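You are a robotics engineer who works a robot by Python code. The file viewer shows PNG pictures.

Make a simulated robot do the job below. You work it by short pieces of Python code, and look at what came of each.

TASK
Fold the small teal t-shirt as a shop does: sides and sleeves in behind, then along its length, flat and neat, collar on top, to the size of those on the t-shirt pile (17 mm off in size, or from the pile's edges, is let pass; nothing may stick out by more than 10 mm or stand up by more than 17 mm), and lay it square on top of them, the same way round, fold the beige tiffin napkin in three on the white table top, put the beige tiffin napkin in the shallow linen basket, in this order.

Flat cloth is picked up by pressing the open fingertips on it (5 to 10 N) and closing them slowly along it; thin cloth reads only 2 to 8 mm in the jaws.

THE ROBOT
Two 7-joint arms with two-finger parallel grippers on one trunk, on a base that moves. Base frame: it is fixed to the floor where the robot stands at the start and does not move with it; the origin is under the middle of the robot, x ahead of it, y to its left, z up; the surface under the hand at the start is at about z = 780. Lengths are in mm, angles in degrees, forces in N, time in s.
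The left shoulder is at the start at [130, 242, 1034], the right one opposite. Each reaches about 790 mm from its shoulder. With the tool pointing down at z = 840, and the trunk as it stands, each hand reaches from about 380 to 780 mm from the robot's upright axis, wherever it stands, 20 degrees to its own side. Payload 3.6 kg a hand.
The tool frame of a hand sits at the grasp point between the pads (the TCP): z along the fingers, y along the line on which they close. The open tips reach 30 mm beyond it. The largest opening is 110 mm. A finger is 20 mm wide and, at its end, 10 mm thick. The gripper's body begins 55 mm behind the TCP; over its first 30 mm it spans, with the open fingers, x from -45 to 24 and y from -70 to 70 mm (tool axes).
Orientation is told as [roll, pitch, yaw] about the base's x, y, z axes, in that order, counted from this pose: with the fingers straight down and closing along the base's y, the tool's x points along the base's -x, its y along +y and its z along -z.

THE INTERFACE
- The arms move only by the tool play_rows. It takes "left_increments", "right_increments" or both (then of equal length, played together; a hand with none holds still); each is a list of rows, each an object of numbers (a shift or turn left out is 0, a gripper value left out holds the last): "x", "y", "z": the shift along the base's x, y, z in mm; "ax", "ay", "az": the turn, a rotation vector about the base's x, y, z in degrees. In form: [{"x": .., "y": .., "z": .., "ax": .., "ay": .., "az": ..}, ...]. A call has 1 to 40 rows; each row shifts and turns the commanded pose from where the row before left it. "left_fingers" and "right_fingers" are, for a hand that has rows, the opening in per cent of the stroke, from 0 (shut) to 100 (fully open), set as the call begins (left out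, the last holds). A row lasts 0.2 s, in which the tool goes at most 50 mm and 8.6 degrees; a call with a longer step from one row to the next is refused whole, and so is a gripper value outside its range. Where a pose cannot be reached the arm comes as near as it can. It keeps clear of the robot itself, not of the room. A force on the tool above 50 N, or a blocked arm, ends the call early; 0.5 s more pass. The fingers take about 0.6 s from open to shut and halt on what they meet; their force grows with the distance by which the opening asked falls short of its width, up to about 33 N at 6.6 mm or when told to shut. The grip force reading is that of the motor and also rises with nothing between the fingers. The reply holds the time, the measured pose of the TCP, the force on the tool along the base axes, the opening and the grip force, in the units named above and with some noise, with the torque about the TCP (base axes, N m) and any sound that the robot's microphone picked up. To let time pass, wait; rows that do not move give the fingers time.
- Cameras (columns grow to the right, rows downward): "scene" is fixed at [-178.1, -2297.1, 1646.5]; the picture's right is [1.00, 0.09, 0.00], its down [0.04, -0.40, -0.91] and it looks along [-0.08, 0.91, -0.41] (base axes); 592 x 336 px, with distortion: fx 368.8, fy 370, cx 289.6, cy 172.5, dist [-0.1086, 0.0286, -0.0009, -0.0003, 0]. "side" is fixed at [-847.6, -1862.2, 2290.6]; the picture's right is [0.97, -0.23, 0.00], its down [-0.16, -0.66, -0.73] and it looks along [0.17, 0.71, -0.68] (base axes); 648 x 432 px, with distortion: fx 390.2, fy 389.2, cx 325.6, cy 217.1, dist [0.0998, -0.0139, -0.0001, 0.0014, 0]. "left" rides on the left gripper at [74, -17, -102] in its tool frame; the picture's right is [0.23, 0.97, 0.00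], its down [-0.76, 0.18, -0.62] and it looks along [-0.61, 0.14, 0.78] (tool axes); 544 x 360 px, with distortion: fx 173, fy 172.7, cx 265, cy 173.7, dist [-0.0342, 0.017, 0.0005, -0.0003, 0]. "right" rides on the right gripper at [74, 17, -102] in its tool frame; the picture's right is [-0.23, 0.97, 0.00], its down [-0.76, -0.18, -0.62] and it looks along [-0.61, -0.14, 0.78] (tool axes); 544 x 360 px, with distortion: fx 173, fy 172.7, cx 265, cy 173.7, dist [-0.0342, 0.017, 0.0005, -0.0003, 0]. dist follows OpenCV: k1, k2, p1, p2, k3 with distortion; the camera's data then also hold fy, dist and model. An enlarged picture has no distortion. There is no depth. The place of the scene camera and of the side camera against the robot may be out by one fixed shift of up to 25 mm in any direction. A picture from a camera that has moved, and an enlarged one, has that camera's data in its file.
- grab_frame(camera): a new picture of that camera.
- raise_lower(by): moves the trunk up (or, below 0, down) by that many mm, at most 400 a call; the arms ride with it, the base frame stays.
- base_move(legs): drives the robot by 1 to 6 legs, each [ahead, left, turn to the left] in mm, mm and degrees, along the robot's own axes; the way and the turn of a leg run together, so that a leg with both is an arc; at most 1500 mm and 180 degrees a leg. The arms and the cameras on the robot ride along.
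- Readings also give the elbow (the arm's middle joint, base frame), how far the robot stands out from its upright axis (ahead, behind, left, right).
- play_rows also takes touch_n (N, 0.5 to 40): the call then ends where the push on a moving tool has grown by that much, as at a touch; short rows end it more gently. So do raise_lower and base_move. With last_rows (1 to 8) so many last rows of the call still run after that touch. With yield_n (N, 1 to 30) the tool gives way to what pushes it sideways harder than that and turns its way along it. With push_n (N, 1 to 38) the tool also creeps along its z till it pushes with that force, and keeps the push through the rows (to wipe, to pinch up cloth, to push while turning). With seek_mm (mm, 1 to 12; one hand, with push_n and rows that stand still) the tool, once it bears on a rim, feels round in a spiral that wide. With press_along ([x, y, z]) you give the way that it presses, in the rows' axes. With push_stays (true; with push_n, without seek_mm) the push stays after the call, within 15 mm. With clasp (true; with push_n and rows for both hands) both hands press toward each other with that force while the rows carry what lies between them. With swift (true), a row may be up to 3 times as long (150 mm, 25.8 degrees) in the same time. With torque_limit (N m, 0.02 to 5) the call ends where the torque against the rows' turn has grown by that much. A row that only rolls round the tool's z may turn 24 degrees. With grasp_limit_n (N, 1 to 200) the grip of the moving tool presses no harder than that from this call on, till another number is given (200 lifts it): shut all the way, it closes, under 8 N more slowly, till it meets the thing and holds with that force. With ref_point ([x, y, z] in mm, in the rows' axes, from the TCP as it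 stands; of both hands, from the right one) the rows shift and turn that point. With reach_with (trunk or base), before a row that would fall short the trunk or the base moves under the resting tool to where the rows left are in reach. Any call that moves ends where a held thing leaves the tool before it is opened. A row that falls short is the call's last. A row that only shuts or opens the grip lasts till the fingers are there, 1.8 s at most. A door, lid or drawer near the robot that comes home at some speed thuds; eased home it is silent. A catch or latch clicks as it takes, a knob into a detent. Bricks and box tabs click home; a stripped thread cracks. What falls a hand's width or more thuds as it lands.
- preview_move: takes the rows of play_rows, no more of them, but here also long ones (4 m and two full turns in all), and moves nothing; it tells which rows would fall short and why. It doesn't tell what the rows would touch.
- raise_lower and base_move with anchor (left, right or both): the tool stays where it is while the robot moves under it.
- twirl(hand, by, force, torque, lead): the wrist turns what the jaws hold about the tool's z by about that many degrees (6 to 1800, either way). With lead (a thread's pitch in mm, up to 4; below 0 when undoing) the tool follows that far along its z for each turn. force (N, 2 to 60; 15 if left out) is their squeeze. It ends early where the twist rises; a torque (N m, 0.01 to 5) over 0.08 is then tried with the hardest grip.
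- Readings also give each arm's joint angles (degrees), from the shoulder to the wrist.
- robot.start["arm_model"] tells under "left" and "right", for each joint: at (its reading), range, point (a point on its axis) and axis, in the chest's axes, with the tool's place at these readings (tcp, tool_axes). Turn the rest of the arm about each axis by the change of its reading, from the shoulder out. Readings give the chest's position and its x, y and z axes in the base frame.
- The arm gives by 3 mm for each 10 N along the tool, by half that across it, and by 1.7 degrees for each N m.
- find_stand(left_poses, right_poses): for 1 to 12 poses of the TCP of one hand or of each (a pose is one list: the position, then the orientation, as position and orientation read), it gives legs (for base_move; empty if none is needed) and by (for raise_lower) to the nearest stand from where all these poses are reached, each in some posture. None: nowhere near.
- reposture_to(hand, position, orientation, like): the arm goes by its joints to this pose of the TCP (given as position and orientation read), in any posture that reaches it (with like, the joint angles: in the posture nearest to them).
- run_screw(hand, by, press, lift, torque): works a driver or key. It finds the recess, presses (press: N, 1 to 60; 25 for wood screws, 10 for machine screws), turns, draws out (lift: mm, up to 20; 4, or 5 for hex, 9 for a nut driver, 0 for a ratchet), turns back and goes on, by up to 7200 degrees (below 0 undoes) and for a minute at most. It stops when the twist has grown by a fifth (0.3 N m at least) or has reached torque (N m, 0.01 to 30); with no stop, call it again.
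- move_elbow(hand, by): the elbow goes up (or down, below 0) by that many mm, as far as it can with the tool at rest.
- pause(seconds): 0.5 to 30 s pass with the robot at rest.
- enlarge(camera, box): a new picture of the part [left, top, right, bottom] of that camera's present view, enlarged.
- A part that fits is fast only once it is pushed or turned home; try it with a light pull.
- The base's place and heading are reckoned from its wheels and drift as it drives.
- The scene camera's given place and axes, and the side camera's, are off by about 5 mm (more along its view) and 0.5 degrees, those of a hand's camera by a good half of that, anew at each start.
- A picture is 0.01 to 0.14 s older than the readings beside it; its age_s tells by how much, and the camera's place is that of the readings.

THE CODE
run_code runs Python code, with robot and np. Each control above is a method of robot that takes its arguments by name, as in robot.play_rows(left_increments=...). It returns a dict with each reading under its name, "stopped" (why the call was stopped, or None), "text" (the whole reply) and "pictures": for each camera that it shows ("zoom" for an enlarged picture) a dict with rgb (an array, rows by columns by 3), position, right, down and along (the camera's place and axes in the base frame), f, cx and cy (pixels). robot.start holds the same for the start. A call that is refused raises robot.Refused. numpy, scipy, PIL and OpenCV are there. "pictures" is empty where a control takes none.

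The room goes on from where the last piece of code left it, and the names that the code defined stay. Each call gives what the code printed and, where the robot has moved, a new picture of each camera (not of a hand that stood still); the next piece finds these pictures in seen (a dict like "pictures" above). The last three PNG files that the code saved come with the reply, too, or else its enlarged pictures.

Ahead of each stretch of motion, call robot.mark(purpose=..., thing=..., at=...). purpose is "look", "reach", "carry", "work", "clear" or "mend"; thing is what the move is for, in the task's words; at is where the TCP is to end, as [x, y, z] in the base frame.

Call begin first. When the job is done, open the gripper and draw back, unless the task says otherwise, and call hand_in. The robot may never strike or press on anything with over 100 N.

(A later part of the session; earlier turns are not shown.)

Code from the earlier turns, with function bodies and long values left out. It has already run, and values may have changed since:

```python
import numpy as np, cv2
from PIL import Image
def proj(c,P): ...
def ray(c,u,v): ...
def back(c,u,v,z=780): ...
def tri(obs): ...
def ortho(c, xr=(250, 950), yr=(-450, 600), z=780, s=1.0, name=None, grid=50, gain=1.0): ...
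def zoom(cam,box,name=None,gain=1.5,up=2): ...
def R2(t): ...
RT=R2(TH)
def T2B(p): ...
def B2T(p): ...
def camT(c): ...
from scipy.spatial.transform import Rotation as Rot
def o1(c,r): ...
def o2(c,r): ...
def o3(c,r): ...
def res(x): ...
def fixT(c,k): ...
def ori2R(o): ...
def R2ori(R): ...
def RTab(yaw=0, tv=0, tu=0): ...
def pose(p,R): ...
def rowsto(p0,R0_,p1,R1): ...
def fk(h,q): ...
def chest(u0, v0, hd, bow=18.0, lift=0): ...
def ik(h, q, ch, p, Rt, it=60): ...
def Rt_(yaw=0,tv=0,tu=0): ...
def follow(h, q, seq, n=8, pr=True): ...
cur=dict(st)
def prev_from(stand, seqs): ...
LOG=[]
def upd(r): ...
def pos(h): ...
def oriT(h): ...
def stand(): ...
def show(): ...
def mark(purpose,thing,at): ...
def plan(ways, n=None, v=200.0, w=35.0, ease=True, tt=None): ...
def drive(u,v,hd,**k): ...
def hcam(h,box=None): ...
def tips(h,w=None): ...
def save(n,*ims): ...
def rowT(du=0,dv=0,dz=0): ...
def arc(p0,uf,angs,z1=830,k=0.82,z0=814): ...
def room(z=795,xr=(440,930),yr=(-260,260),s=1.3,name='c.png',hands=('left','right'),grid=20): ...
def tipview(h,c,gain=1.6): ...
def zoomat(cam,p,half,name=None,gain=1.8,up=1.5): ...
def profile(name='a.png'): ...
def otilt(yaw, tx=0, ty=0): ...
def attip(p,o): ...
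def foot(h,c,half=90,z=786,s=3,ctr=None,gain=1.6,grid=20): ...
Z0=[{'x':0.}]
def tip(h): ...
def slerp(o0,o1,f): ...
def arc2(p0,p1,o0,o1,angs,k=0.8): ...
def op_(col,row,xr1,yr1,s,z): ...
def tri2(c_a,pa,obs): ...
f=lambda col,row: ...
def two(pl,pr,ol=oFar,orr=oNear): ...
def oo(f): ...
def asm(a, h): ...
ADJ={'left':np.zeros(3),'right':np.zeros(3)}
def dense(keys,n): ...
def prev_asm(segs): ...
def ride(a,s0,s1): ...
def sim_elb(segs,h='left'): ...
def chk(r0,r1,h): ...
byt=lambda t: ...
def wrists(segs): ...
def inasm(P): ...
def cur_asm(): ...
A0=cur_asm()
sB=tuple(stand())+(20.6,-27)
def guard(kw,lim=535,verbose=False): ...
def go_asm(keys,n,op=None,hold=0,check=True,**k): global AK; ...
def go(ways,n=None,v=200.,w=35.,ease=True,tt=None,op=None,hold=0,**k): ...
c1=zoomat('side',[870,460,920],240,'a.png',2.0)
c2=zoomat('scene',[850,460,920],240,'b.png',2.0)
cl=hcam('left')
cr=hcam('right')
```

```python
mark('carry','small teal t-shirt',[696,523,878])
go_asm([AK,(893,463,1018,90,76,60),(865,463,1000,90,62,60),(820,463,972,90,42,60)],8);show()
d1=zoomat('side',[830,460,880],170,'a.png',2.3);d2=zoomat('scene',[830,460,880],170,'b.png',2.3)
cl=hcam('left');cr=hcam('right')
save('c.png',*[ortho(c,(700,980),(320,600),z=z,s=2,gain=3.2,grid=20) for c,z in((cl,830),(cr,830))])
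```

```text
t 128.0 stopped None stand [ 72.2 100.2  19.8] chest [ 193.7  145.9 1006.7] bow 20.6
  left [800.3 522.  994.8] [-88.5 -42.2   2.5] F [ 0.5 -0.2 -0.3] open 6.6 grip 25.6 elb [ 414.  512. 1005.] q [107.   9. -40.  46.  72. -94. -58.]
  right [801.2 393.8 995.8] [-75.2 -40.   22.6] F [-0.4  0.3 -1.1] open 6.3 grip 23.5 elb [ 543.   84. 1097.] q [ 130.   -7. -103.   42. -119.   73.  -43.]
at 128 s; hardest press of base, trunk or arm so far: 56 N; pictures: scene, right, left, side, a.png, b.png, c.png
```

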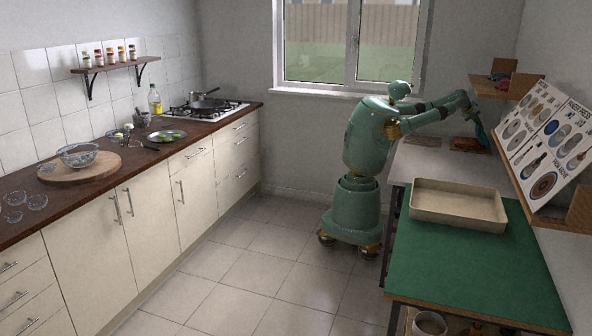

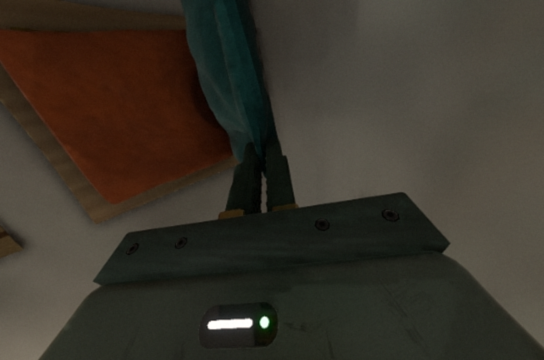

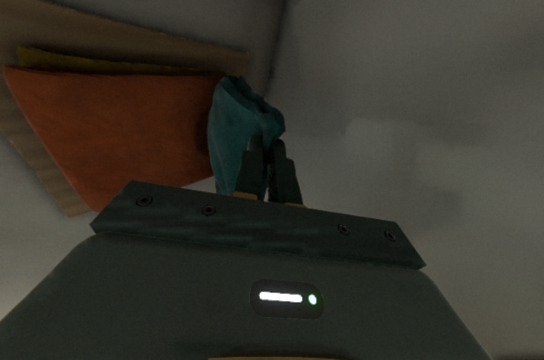

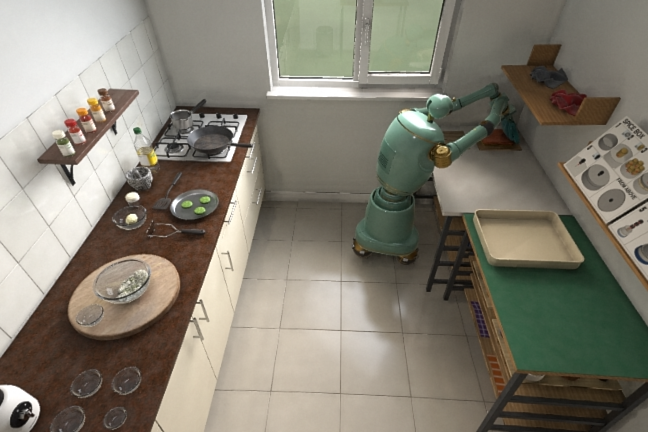

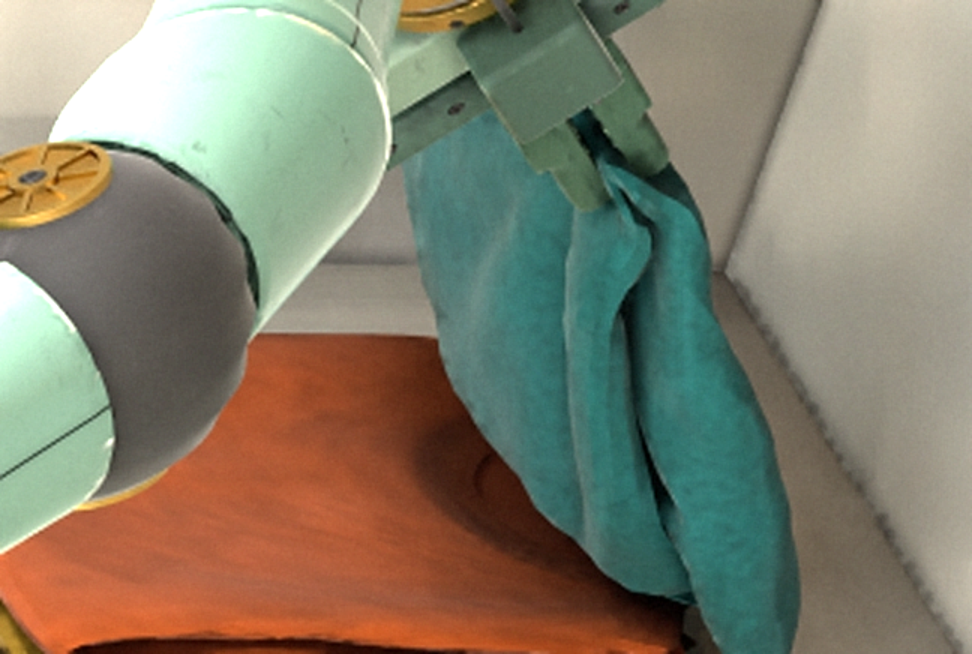

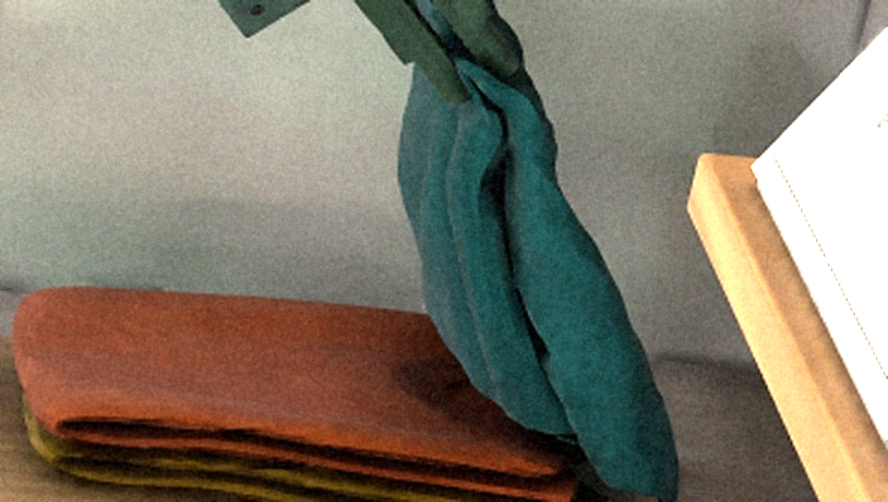

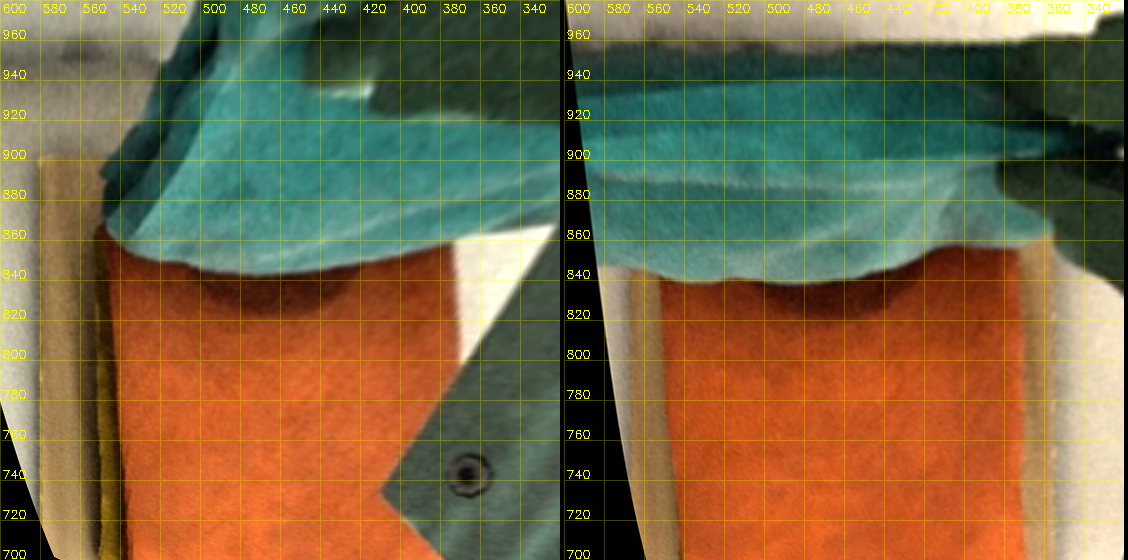

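```python
mark('carry','small teal t-shirt',[700,520,882])
go_asm([AK,(782,462,941,90,28,60),(740,461,898,90,15,60),(706,460,858,90,7,60)],8);show()
d1=zoomat('side',[800,460,850],170,'a.png',2.3);d2=zoomat('scene',[800,460,850],170,'b.png',2.3)
cl=hcam('left');cr=hcam('right')
save('c.png',*[ortho(c,(640,940),(320,600),z=z,s=2,gain=3.,grid=20) for c,z in((cl,845),(cr,845),(d1,845))])
```

```text
t 130.5 stopped None stand [ 72.2 100.2  19.8] chest [ 193.7  145.8 1006.7] bow 20.6
  left [702.2 519.1 887.3] [-89.5  -7.    2.1] F [ 0.7 -0.4  0. ] open 6.6 grip 25.1 elb [410. 513. 966.] q [ 100.    9.  -39.   49.   98. -142.  -31.]
  right [702.1 390.4 888.6] [-88.2  -6.7  16.8] F [0.1 0.3 0.1] open 6.3 grip 23.6 elb [ 562.   71. 1056.] q [ 122.   -3.  -97.   49. -103.   87.  -44.]
at 132 s; hardest press of base, trunk or arm so far: 56 N; pictures: scene, right, left, side, a.png, b.png, c.png
```

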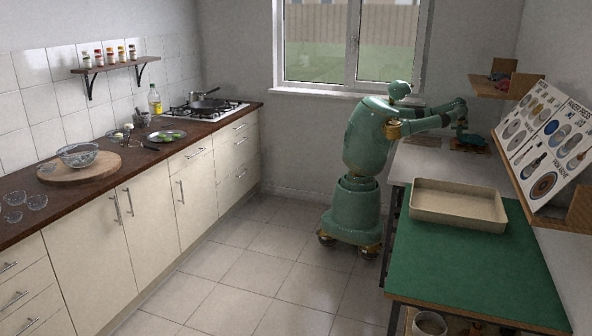

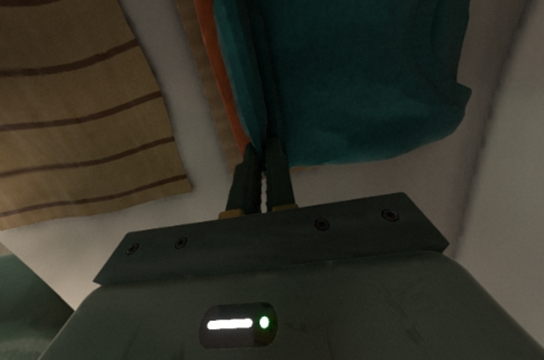

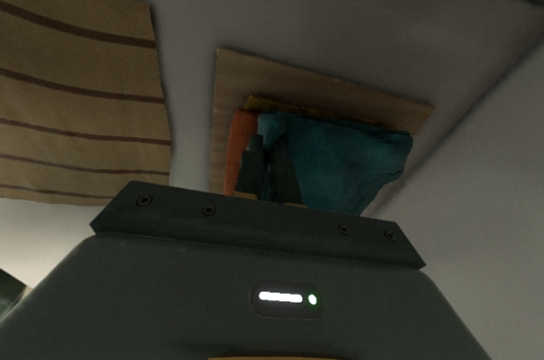

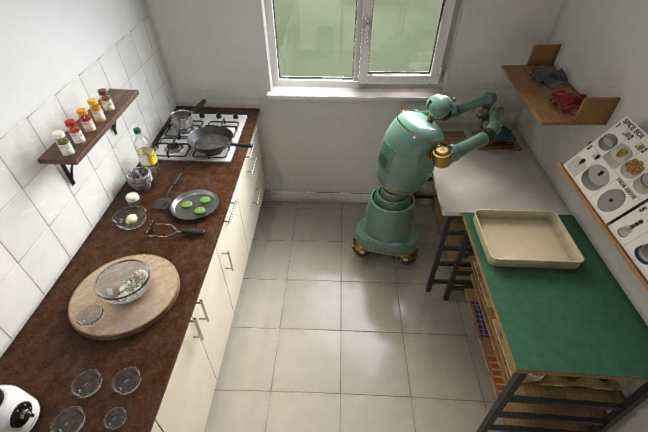

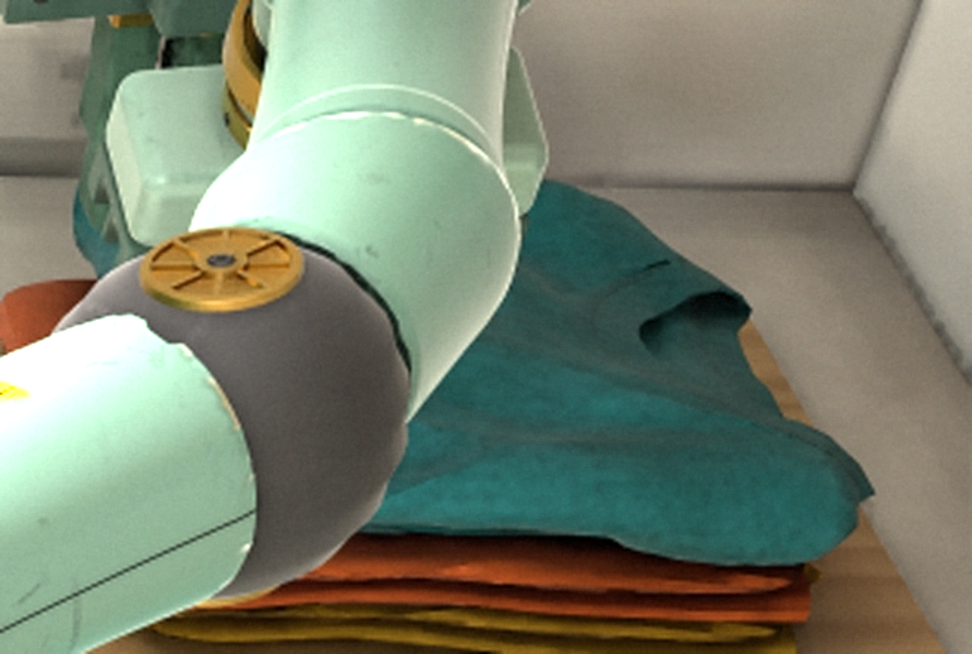

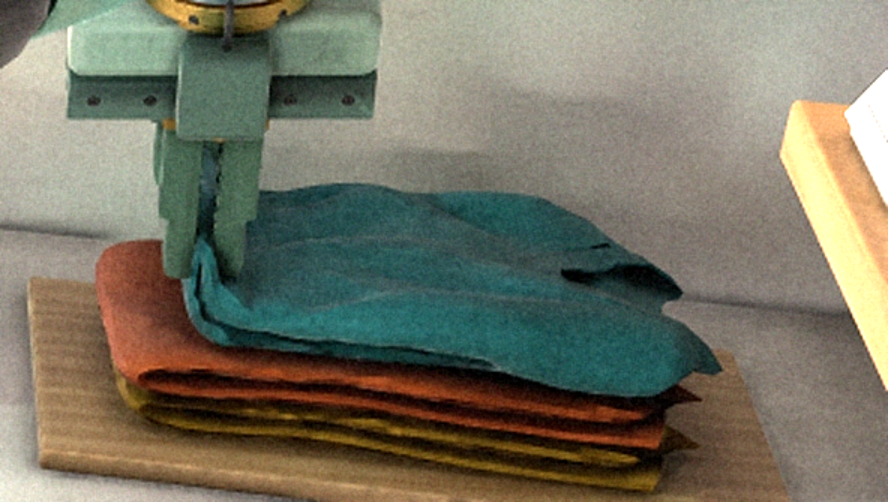

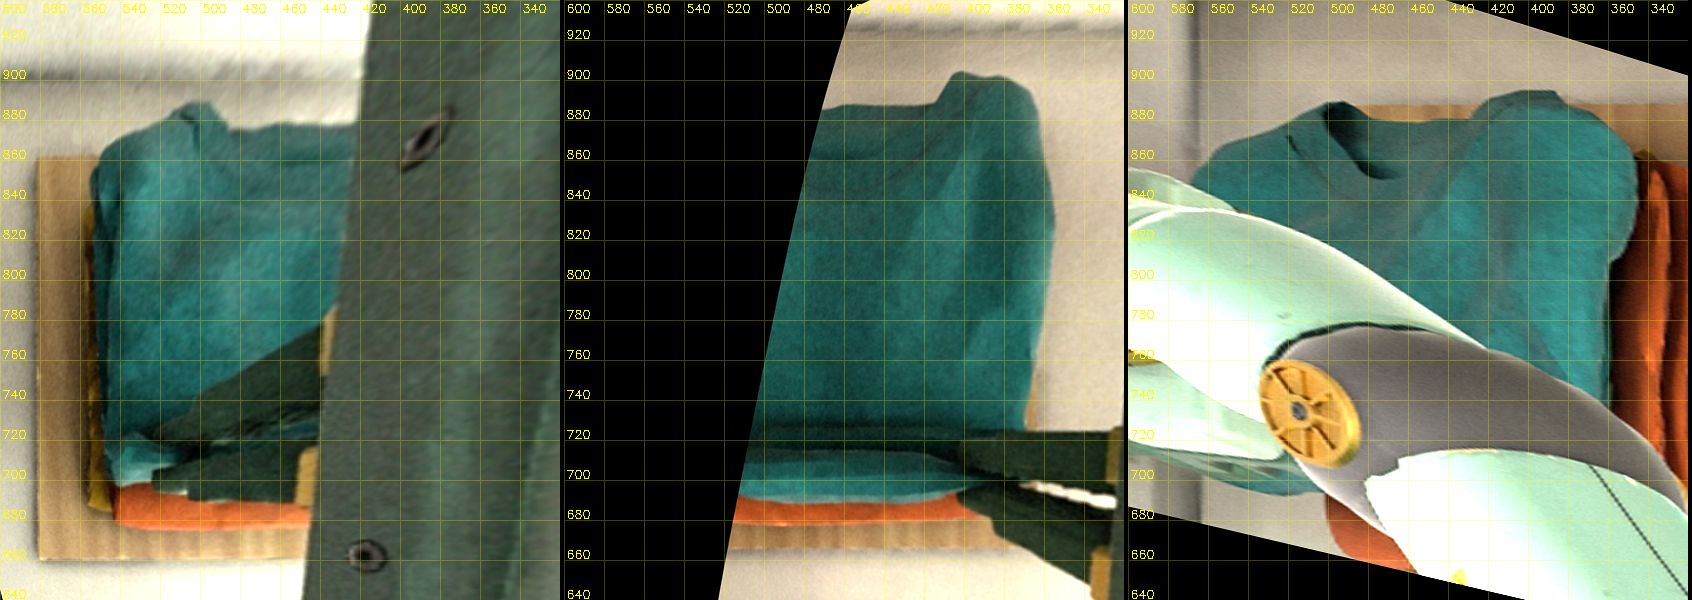

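```python
def T2(a,b,k=1.5):
    P,e=tri([(d1,a[0]/k,a[1]/k),(d2,b[0]/k,b[1]/k)]);return P,round(e[0],1)
for n,a,b in(('neckR',(873,494),(721,372)),('neckL',(750,312),(682,293)),('V',(640,330),(562,273)),('shoulderR',(790,566),(640,397)),('edge notch',(612,538),(492,366)),('orange hem',(808,620),(661,448)),('olive neck',(820,572),(700,447)),('collar pucker',(668,263),(610,246))): print(n,T2(a,b))
```

```text
neckR (array([901. , 399.8, 836.9]), np.float64(0.1))
neckL (array([897.6, 508.5, 834.9]), np.float64(0.4))
V (array([846.5, 466.8, 851.2]), np.float64(0.6))
shoulderR (array([868.7, 366.5, 832.5]), np.float64(0.8))
edge notch (array([814.9, 369.5, 838.2]), np.float64(0.0))
orange hem (array([881.1, 369.8, 811.7]), np.float64(0.3))
olive neck (array([902.8, 417.5, 798.8]), np.float64(0.1))
collar pucker (array([866.9, 506.8, 852.2]), np.float64(0.4))
at 132 s; hardest press of base, trunk or arm so far: 56 N; pictures: none, as the robot has not moved
```

```python
mark('clear','small teal t-shirt',[686,520,884])
go_asm([AK,(703,460,853,90,6,60)],1)
go_asm([AK,(686,460,855,90,2,60)],3,op={'left':42,'right':42},hold=1);show()
d1=zoomat('side',[800,460,850],170,'a.png',2.3);d2=zoomat('scene',[780,460,850],170,'b.png',2.3)
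cl=hcam('left');cr=hcam('right')
save('c.png',*[ortho(c,(640,940),(320,600),z=z,s=2,gain=3.,grid=20) for c,z in((cl,845),(cr,845))])
```

```text
t 134.1 stopped None stand [ 72.2 100.2  19.8] chest [ 193.5  145.9 1007. ] bow 20.6
  left [685.4 519.4 883.9] [-90.1  -1.9   2. ] F [ 0.6 -0.2 -0.2] open 41.7 grip 0.1 elb [407. 520. 971.] q [ 101.   11.  -45.   50.  110. -148.  -24.]
  right [684.5 391.3 885.4] [-89.3  -2.   17. ] F [-0.1  0.2 -0.1] open 42.3 grip 0.1 elb [ 564.   69. 1053.] q [ 121.   -3.  -96.   50. -101.   89.  -44.]
at 134 s; hardest press of base, trunk or arm so far: 56 N; pictures: scene, right, left, side, a.png, b.png, c.png
```

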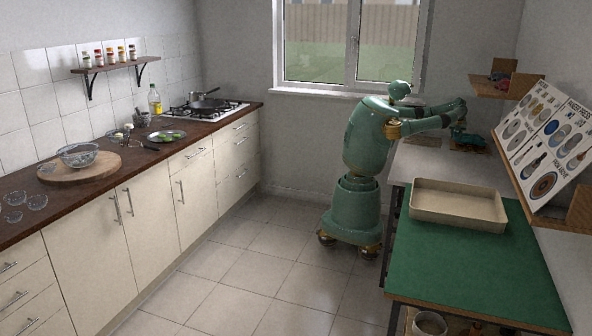

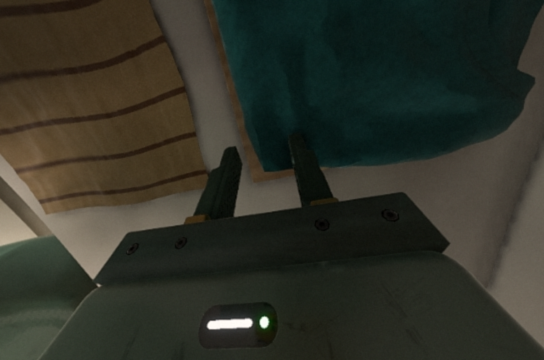

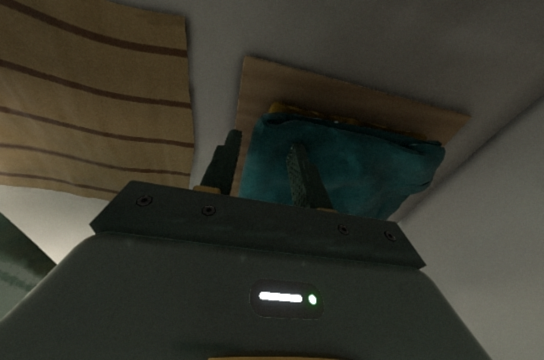

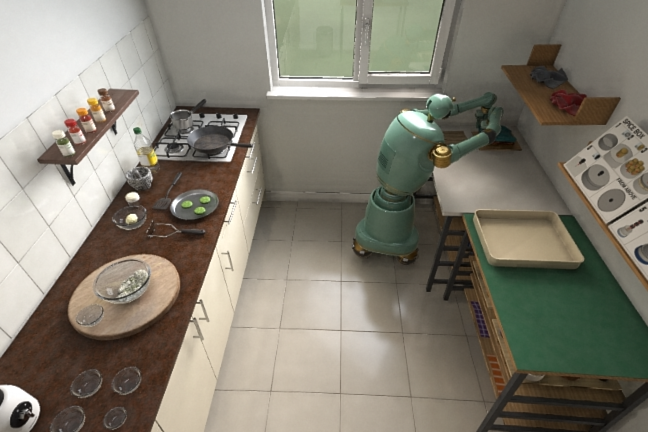

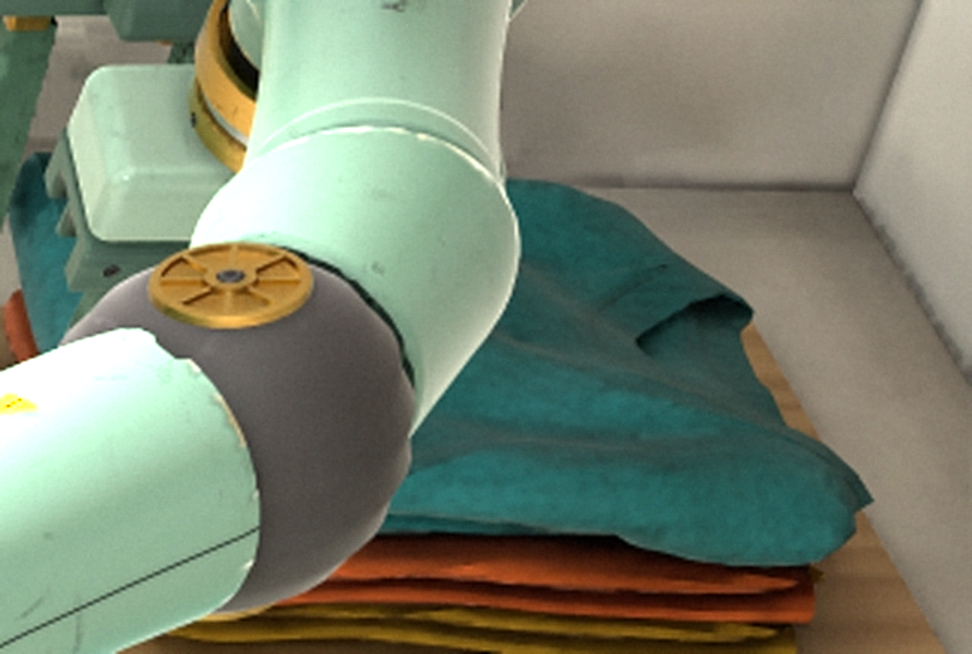

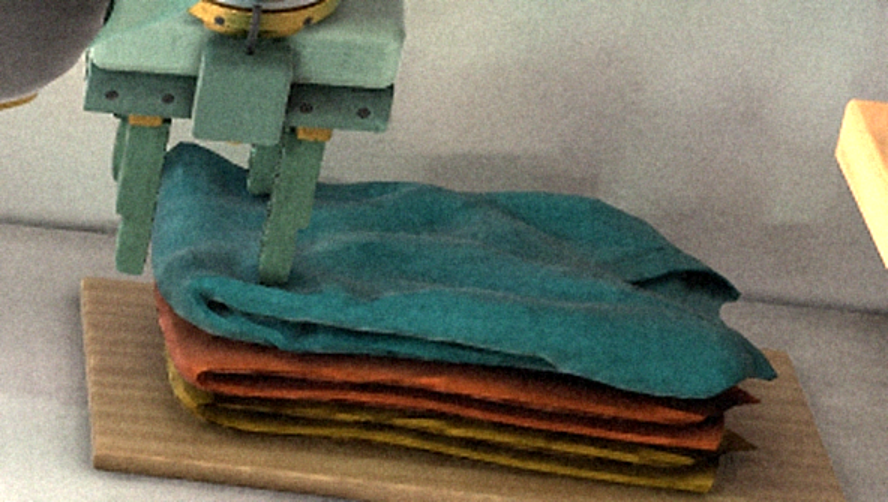

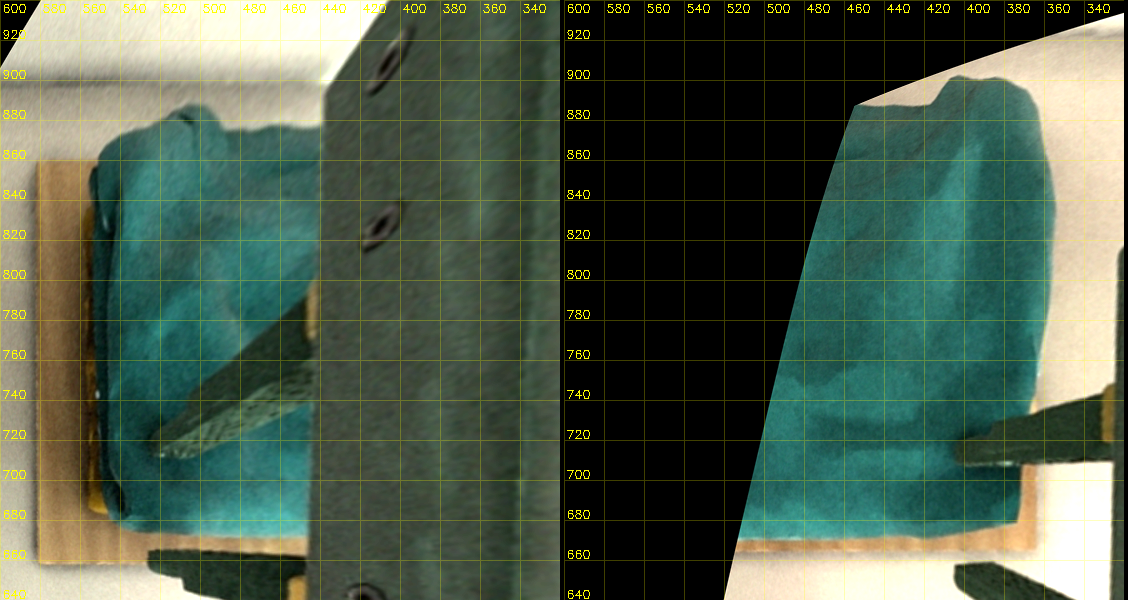

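```python
print('peak',T2((38,153),(183,143)),'neckR',T2((873,500),(776,377)),'V',T2((638,342),(626,283)),'top left',T2((570,185),(590,197)))
e2=zoomat('scene',[700,470,860],70,'a.png',2.4,2)
cl=hcam('left',[200,80,400,200]);save('b.png',cv2.resize(tipview('left',cl,3.5),None,fx=2,fy=2))
uv=proj(cl,[682,540,868]);print(uv)
for z in (850,860,870,880): print(z,back(d2,183/1.5,143/1.5,z))
```

```text
peak (array([681. , 543.4, 864.5]), np.float64(0.2)) neckR (array([901.4, 399.5, 834.8]), np.float64(0.3)) V (array([850.9, 473.4, 844.1]), np.float64(0.6)) top left (array([839.5, 531. , 863.5]), np.float64(0.9))
[177.  154.9]
850 [685.2 595.  850. ]
860 [682.4 559.8 860. ]
870 [679.6 524.6 870. ]
880 [676.8 489.5 880. ]
at 134 s; hardest press of base, trunk or arm so far: 56 N; pictures: a.png, b.png
```

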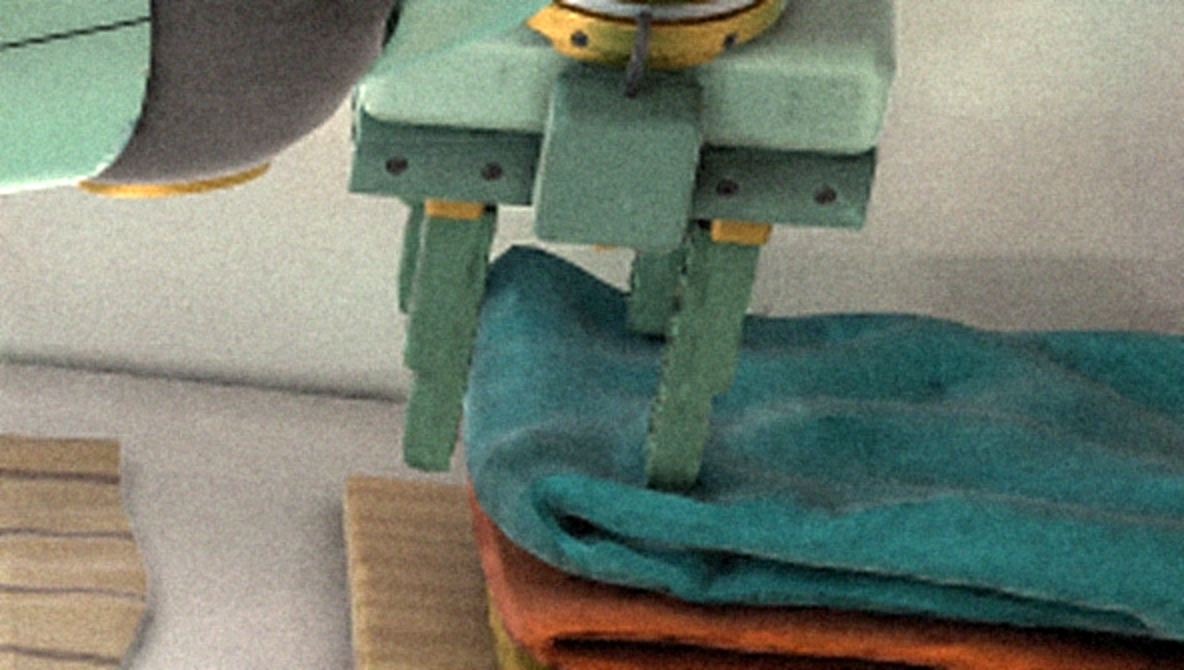

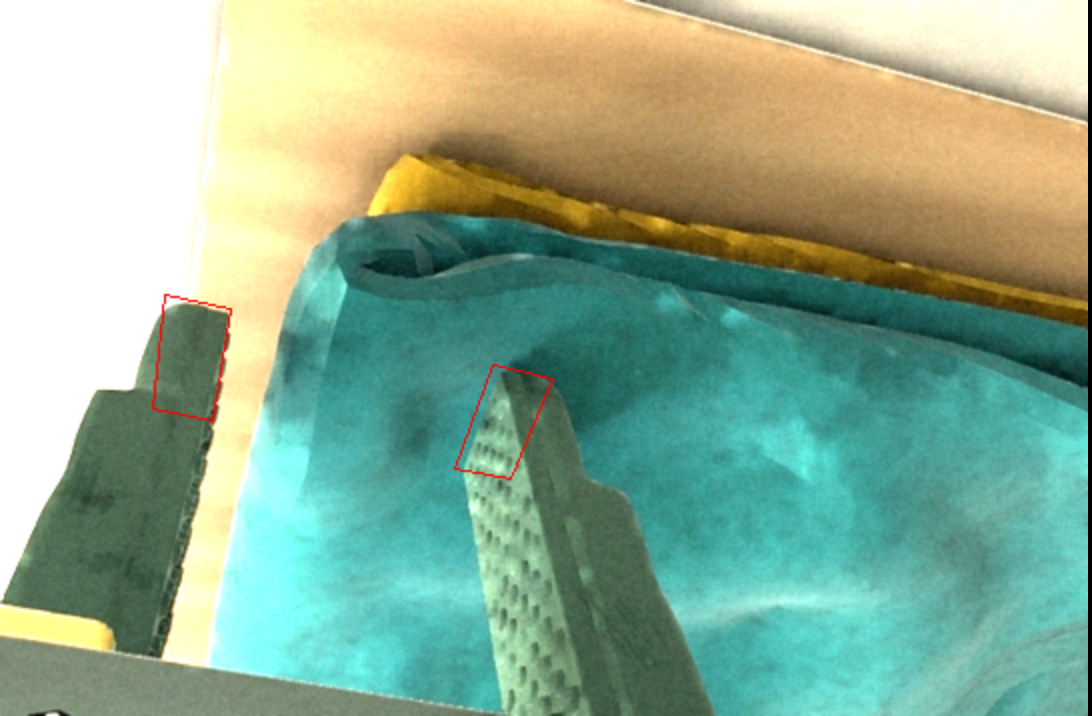

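```python
mark('work','small teal t-shirt',[694,530,875])
go_asm([AK,(689,461,874,90,1,64)],2)
go_asm([AK,(693,461,872,90,-1,68),(693,461,846,90,-1,68)],4,op={'left':8,'right':8})
r=upd(robot.play_rows(left_increments=Z0*5,right_increments=Z0*5,push_n=3));show();print(tip('left'),tip('right'))
A1=cur_asm()
mark('clear','small teal t-shirt',[700,500,960])
go_asm([(693,461,A1[2],90,-1,68),(694,460,885,90,0,68),(712,440,935,90,8,68)],5,op={'left':8,'right':8});show()
d1=zoomat('side',[790,460,850],170,'a.png',2.3);d2=zoomat('scene',[790,460,850],160,'b.png',2.3)
cl=hcam('left');cr=hcam('right')
save('c.png',*[ortho(c,(640,940),(320,600),z=z,s=2,gain=3.,grid=20) for c,z in((cl,845),(cr,845))])
```

```text
t 138.5 stopped None stand [ 72.2 100.2  19.8] chest [ 193.2  145.8 1007.4] bow 20.6
  left [693.7 529.1 869.7] [-89.9   1.    1.8] F [ 0.5 -0.1 -0.1] open 8.4 grip 0.7 elb [416. 504. 988.] q [ 105.    8.  -48.   37.  104. -140.  -36.]
  right [693.3 386.2 871.1] [-90.2   1.2  17. ] F [-0.4 -0.   0.5] open 6.6 grip 0.0 elb [ 563.   74. 1042.] q [119.  -4. -96.  45. -99.  91. -50.]
[693.2 530.1 839.7] [692.7 394.9 842.4]
t 140.0 stopped None stand [ 72.2 100.2  19.8] chest [ 193.4  145.4 1007.4] bow 20.6
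  left [708.1 506.  964.6] [-89.6  -7.8   2.3] F [ 0.4 -0.2 -0.3] open 8.1 grip 0.0 elb [ 418.  496. 1034.] q [ 113.    6.  -46.   39.  107. -143.  -30.]
  right [708.8 362.3 966.1] [-87.8  -7.9  17.3] F [-0.4 -0.   0.1] open 6.6 grip 0.0 elb [ 562.   47. 1101.] q [ 130.    1.  -96.   52. -101.   94.  -48.]
at 140 s; hardest press of base, trunk or arm so far: 56 N; pictures: scene, right, left, side, a.png, b.png, c.png
```

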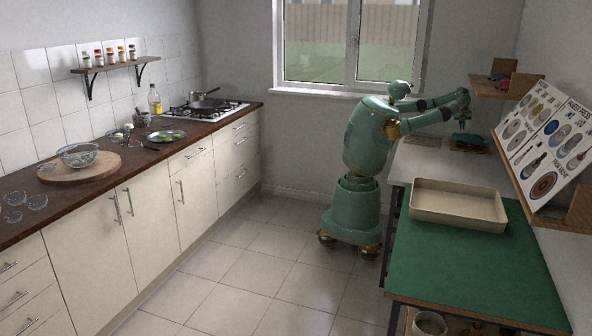

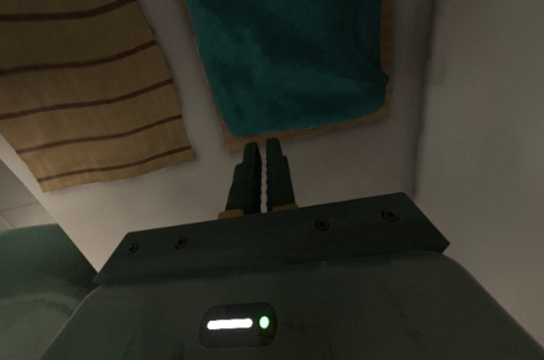

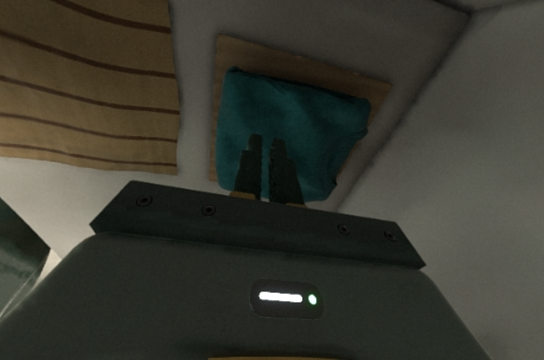

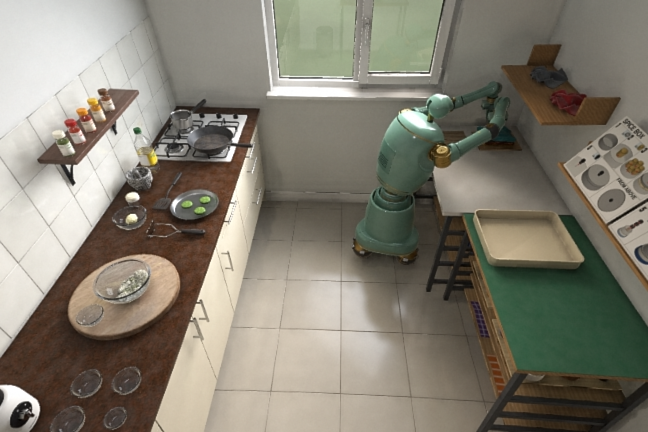

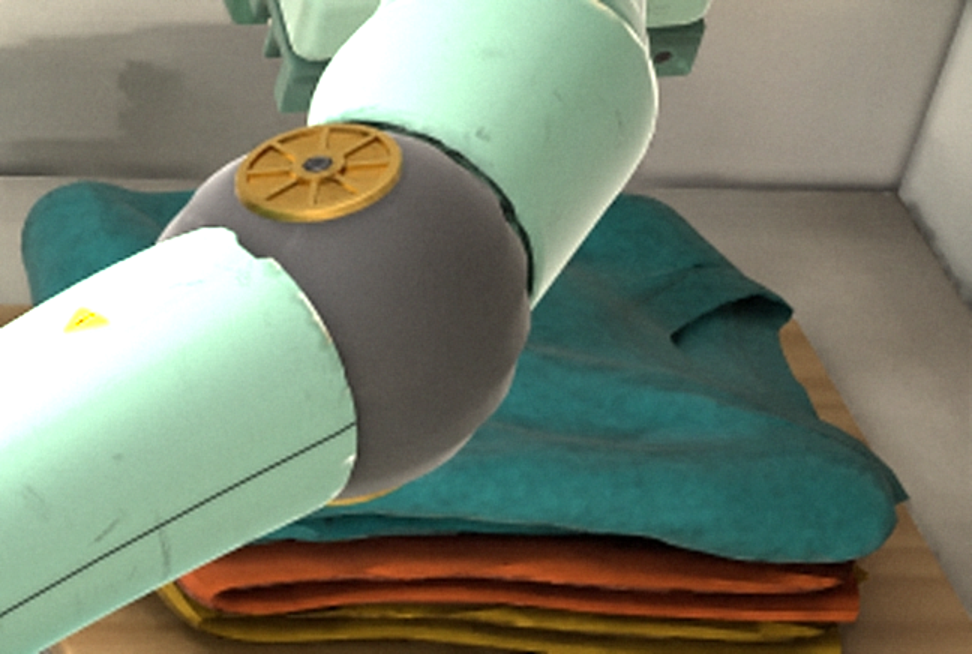

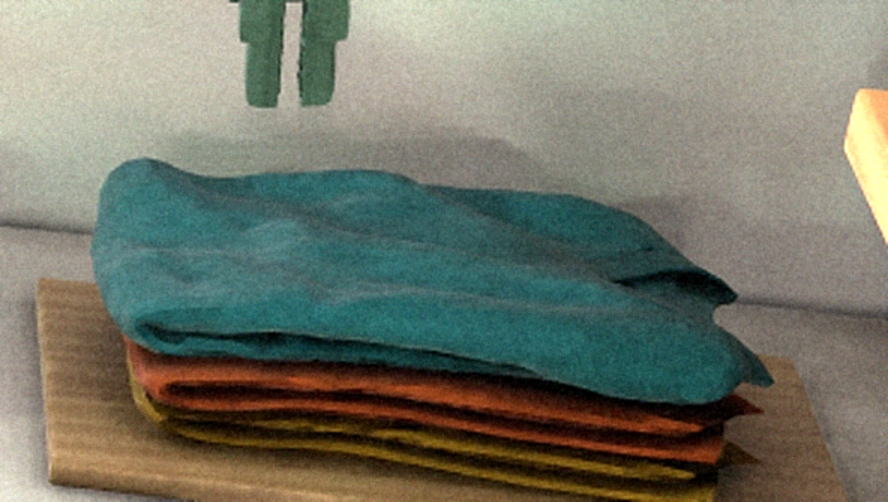

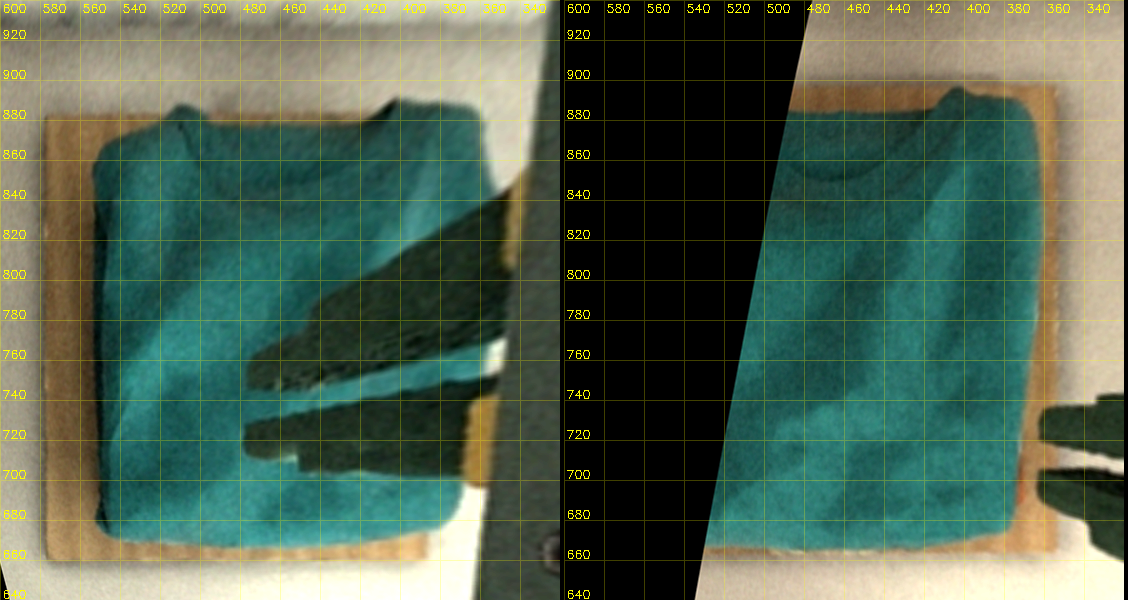

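```python
e2=zoomat('scene',[785,460,835],135,None)
# side elevation in the plane v=460
def elev(c,v0,ur=(640,930),zr=(780,890),s=4.5,gain=2.4):
    us=np.arange(ur[0],ur[1],1/s);zs_=np.arange(zr[1],zr[0],-1/s);X,Z=np.meshgrid(us,zs_)
    uv=proj(c,np.stack([X,np.full_like(X,v0),Z],-1)).astype(np.float32)
    im=np.clip(cv2.remap(np.ascontiguousarray(c['rgb']),uv[...,0],uv[...,1],cv2.INTER_CUBIC)*gain,0,255).astype(np.uint8);ov=im.copy()
    for x in range(ur[0],ur[1],10): cv2.line(ov,(int((x-ur[0])*s),0),(int((x-ur[0])*s),2000),(255,255,0),1)
    for z in range(zr[0],zr[1],10): cv2.line(ov,(0,int((zr[1]-z)*s)),(3000,int((zr[1]-z)*s)),(255,255,0),1)
    im=cv2.addWeighted(ov,.25,im,.75,0)
    for x in range(ur[0],ur[1],20): cv2.putText(im,str(x),(int((x-ur[0])*s)+2,12),0,.4,(255,0,0),1)
    for z in range(zr[0],zr[1],10): cv2.putText(im,str(z),(2,int((zr[1]-z)*s)),0,.4,(255,0,0),1)
    return im
Image.fromarray(np.vstack([elev(e2,535),elev(e2,370)])).save('a.png')
clA=hcam('left',[195,30,395,215]);crA=hcam('right',[170,0,410,160])
save('b.png',*[ortho(c,(650,920),(340,580),z=z,s=3,gain=3.2,grid=10) for c,z in((clA,842),(crA,842))])
```

```text
at 140 s; hardest press of base, trunk or arm so far: 56 N; pictures: a.png, b.png
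```

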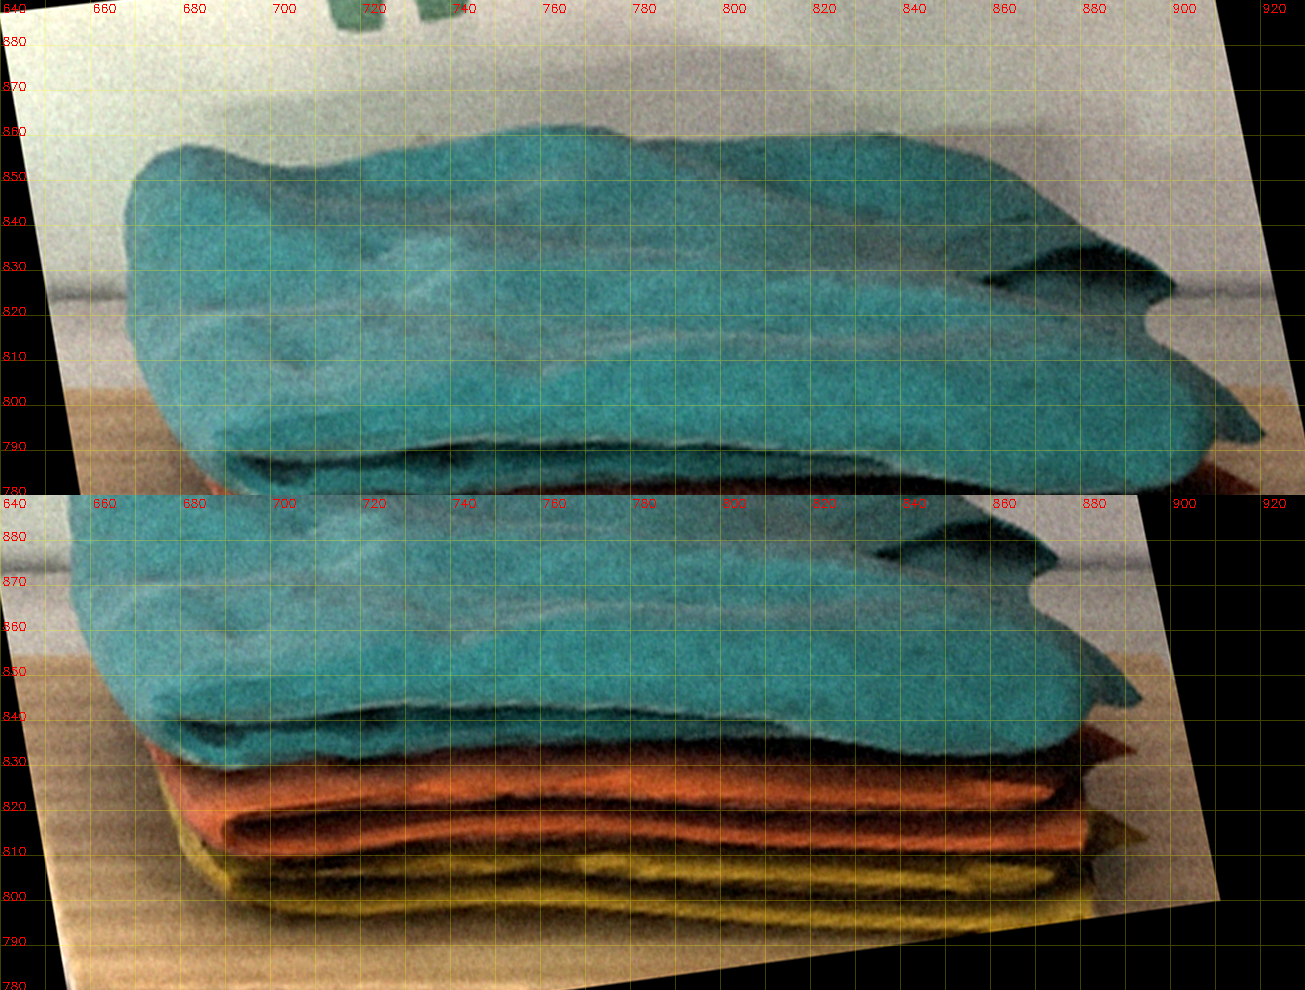

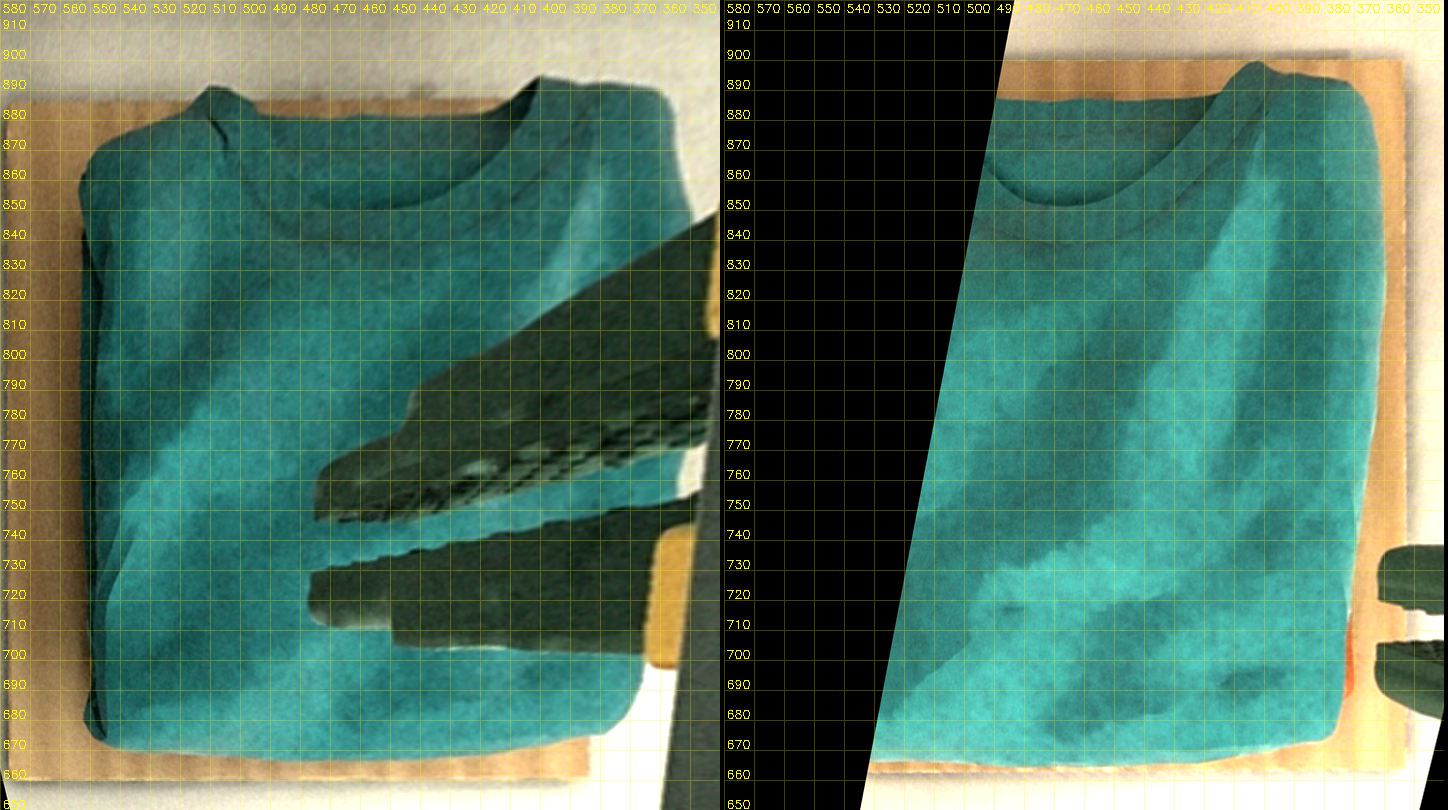

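```python
mark('work','small teal t-shirt',[668,517,868])
go_asm([AK,(665,455,895,90,-2,58),(645,461,862,90,-8,56),(645,462,838,90,-8,56)],7)
go_asm([AK,(669,462,838,90,-4,56)],3,hold=1);show()
e2=zoomat('scene',[760,460,835],135,None);a=elev(e2,460)
go_asm([AK,(655,460,842,90,-6,56),(655,452,885,90,-4,60),(690,420,925,90,5,75)],6);show()
e2=zoomat('scene',[775,460,835],135,None);Image.fromarray(np.vstack([a,elev(e2,460)])).save('a.png')
clA=hcam('left',[195,30,420,215]);crA=hcam('right',[170,0,440,170])
save('b.png',*[ortho(c,(650,920),(340,580),z=z,s=3,gain=3.2,grid=10) for c,z in((clA,842),(crA,842))])
```

```text
Traceback (most recent call last):
  File "code84", line 3, in <module>
    go_asm([AK,(665,455,895,90,-2,58),(645,461,862,90,-8,56),(645,462,838,90,-8,56)],7)
    ~~~~~~^^^^^^^^^^^^^^^^^^^^^^^^^^^^^^^^^^^^^^^^^^^^^^^^^^^^^^^^^^^^^^^^^^^^^^^^^^^^^
  File "code75", line 25, in go_asm
    guard(kw)
    ~~~~~^^^^
  File "code75", line 12, in guard
    if E[:,1].max()>max(lim,v0+0.5): raise RuntimeError('elbow near sill %s'%E[:,1].round())
                                     ^^^^^^^^^^^^^^^^^^^^^^^^^^^^^^^^^^^^^^^^^^^^^^^^^^^^^^^
RuntimeError: elbow near sill [502. 514. 524. 532. 537. 538. 538.]
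at 140 s; hardest press of base, trunk or arm so far: 56 N; pictures: none, as the robot has not moved
```

```python
mark('work','small teal t-shirt',[672,510,868])
go_asm([AK,(665,450,895,90,-4,58),(646,454,862,90,-11,56),(646,455,839,90,-11,56)],7)
go_asm([AK,(669,455,839,90,-6,56)],3,hold=1);show()
e2=zoomat('scene',[760,460,835],135,None);a=elev(e2,460)
go_asm([AK,(656,453,843,90,-8,56),(657,447,885,90,-6,60),(690,420,925,90,5,75)],6);show()
e2=zoomat('scene',[775,460,835],135,None);Image.fromarray(np.vstack([a,elev(e2,460)])).save('a.png')
clA=hcam('left',[195,30,420,215]);crA=hcam('right',[170,0,440,170])
save('b.png',*[ortho(c,(650,920),(340,580),z=z,s=3,gain=3.2,grid=10) for c,z in((clA,842),(crA,842))])
```

```text
t 143.0 stopped None stand [ 72.2 100.2  19.8] chest [ 193.1  145.7 1007.7] bow 20.5
  left [672.4 510.1 869.7] [-90.2   6.    2.1] F [ 0.1  0.  -0.2] open 8.1 grip 0.0 elb [ 407.  524. 1009.] q [ 110.   13.  -74.   44.  129. -137.  -28.]
  right [671.9 390.  870. ] [-91.7   5.8  17.1] F [-0.7 -0.2  0.2] open 6.6 grip 0.0 elb [ 564.   74. 1040.] q [118.  -4. -95.  46. -97.  92. -48.]
t 144.7 stopped None stand [ 72.2 100.3  19.8] chest [ 193.2  145.9 1007.6] bow 20.5
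  left [688.  493.8 955.4] [-89.8  -4.8   2.2] F [0.4 0.1 0.1] open 8.1 grip 0.2 elb [ 401.  527. 1048.] q [ 117.   14.  -70.   49.  128. -135.  -26.]
  right [688.  336.7 955.3] [-88.7  -4.7  17. ] F [-0.4  0.1 -0.1] open 6.6 grip 0.1 elb [ 576.   10. 1099.] q [ 129.    8.  -95.   64. -100.   93.  -43.]
at 145 s; hardest press of base, trunk or arm so far: 56 N; pictures: scene, right, left, side, a.png, b.png
```

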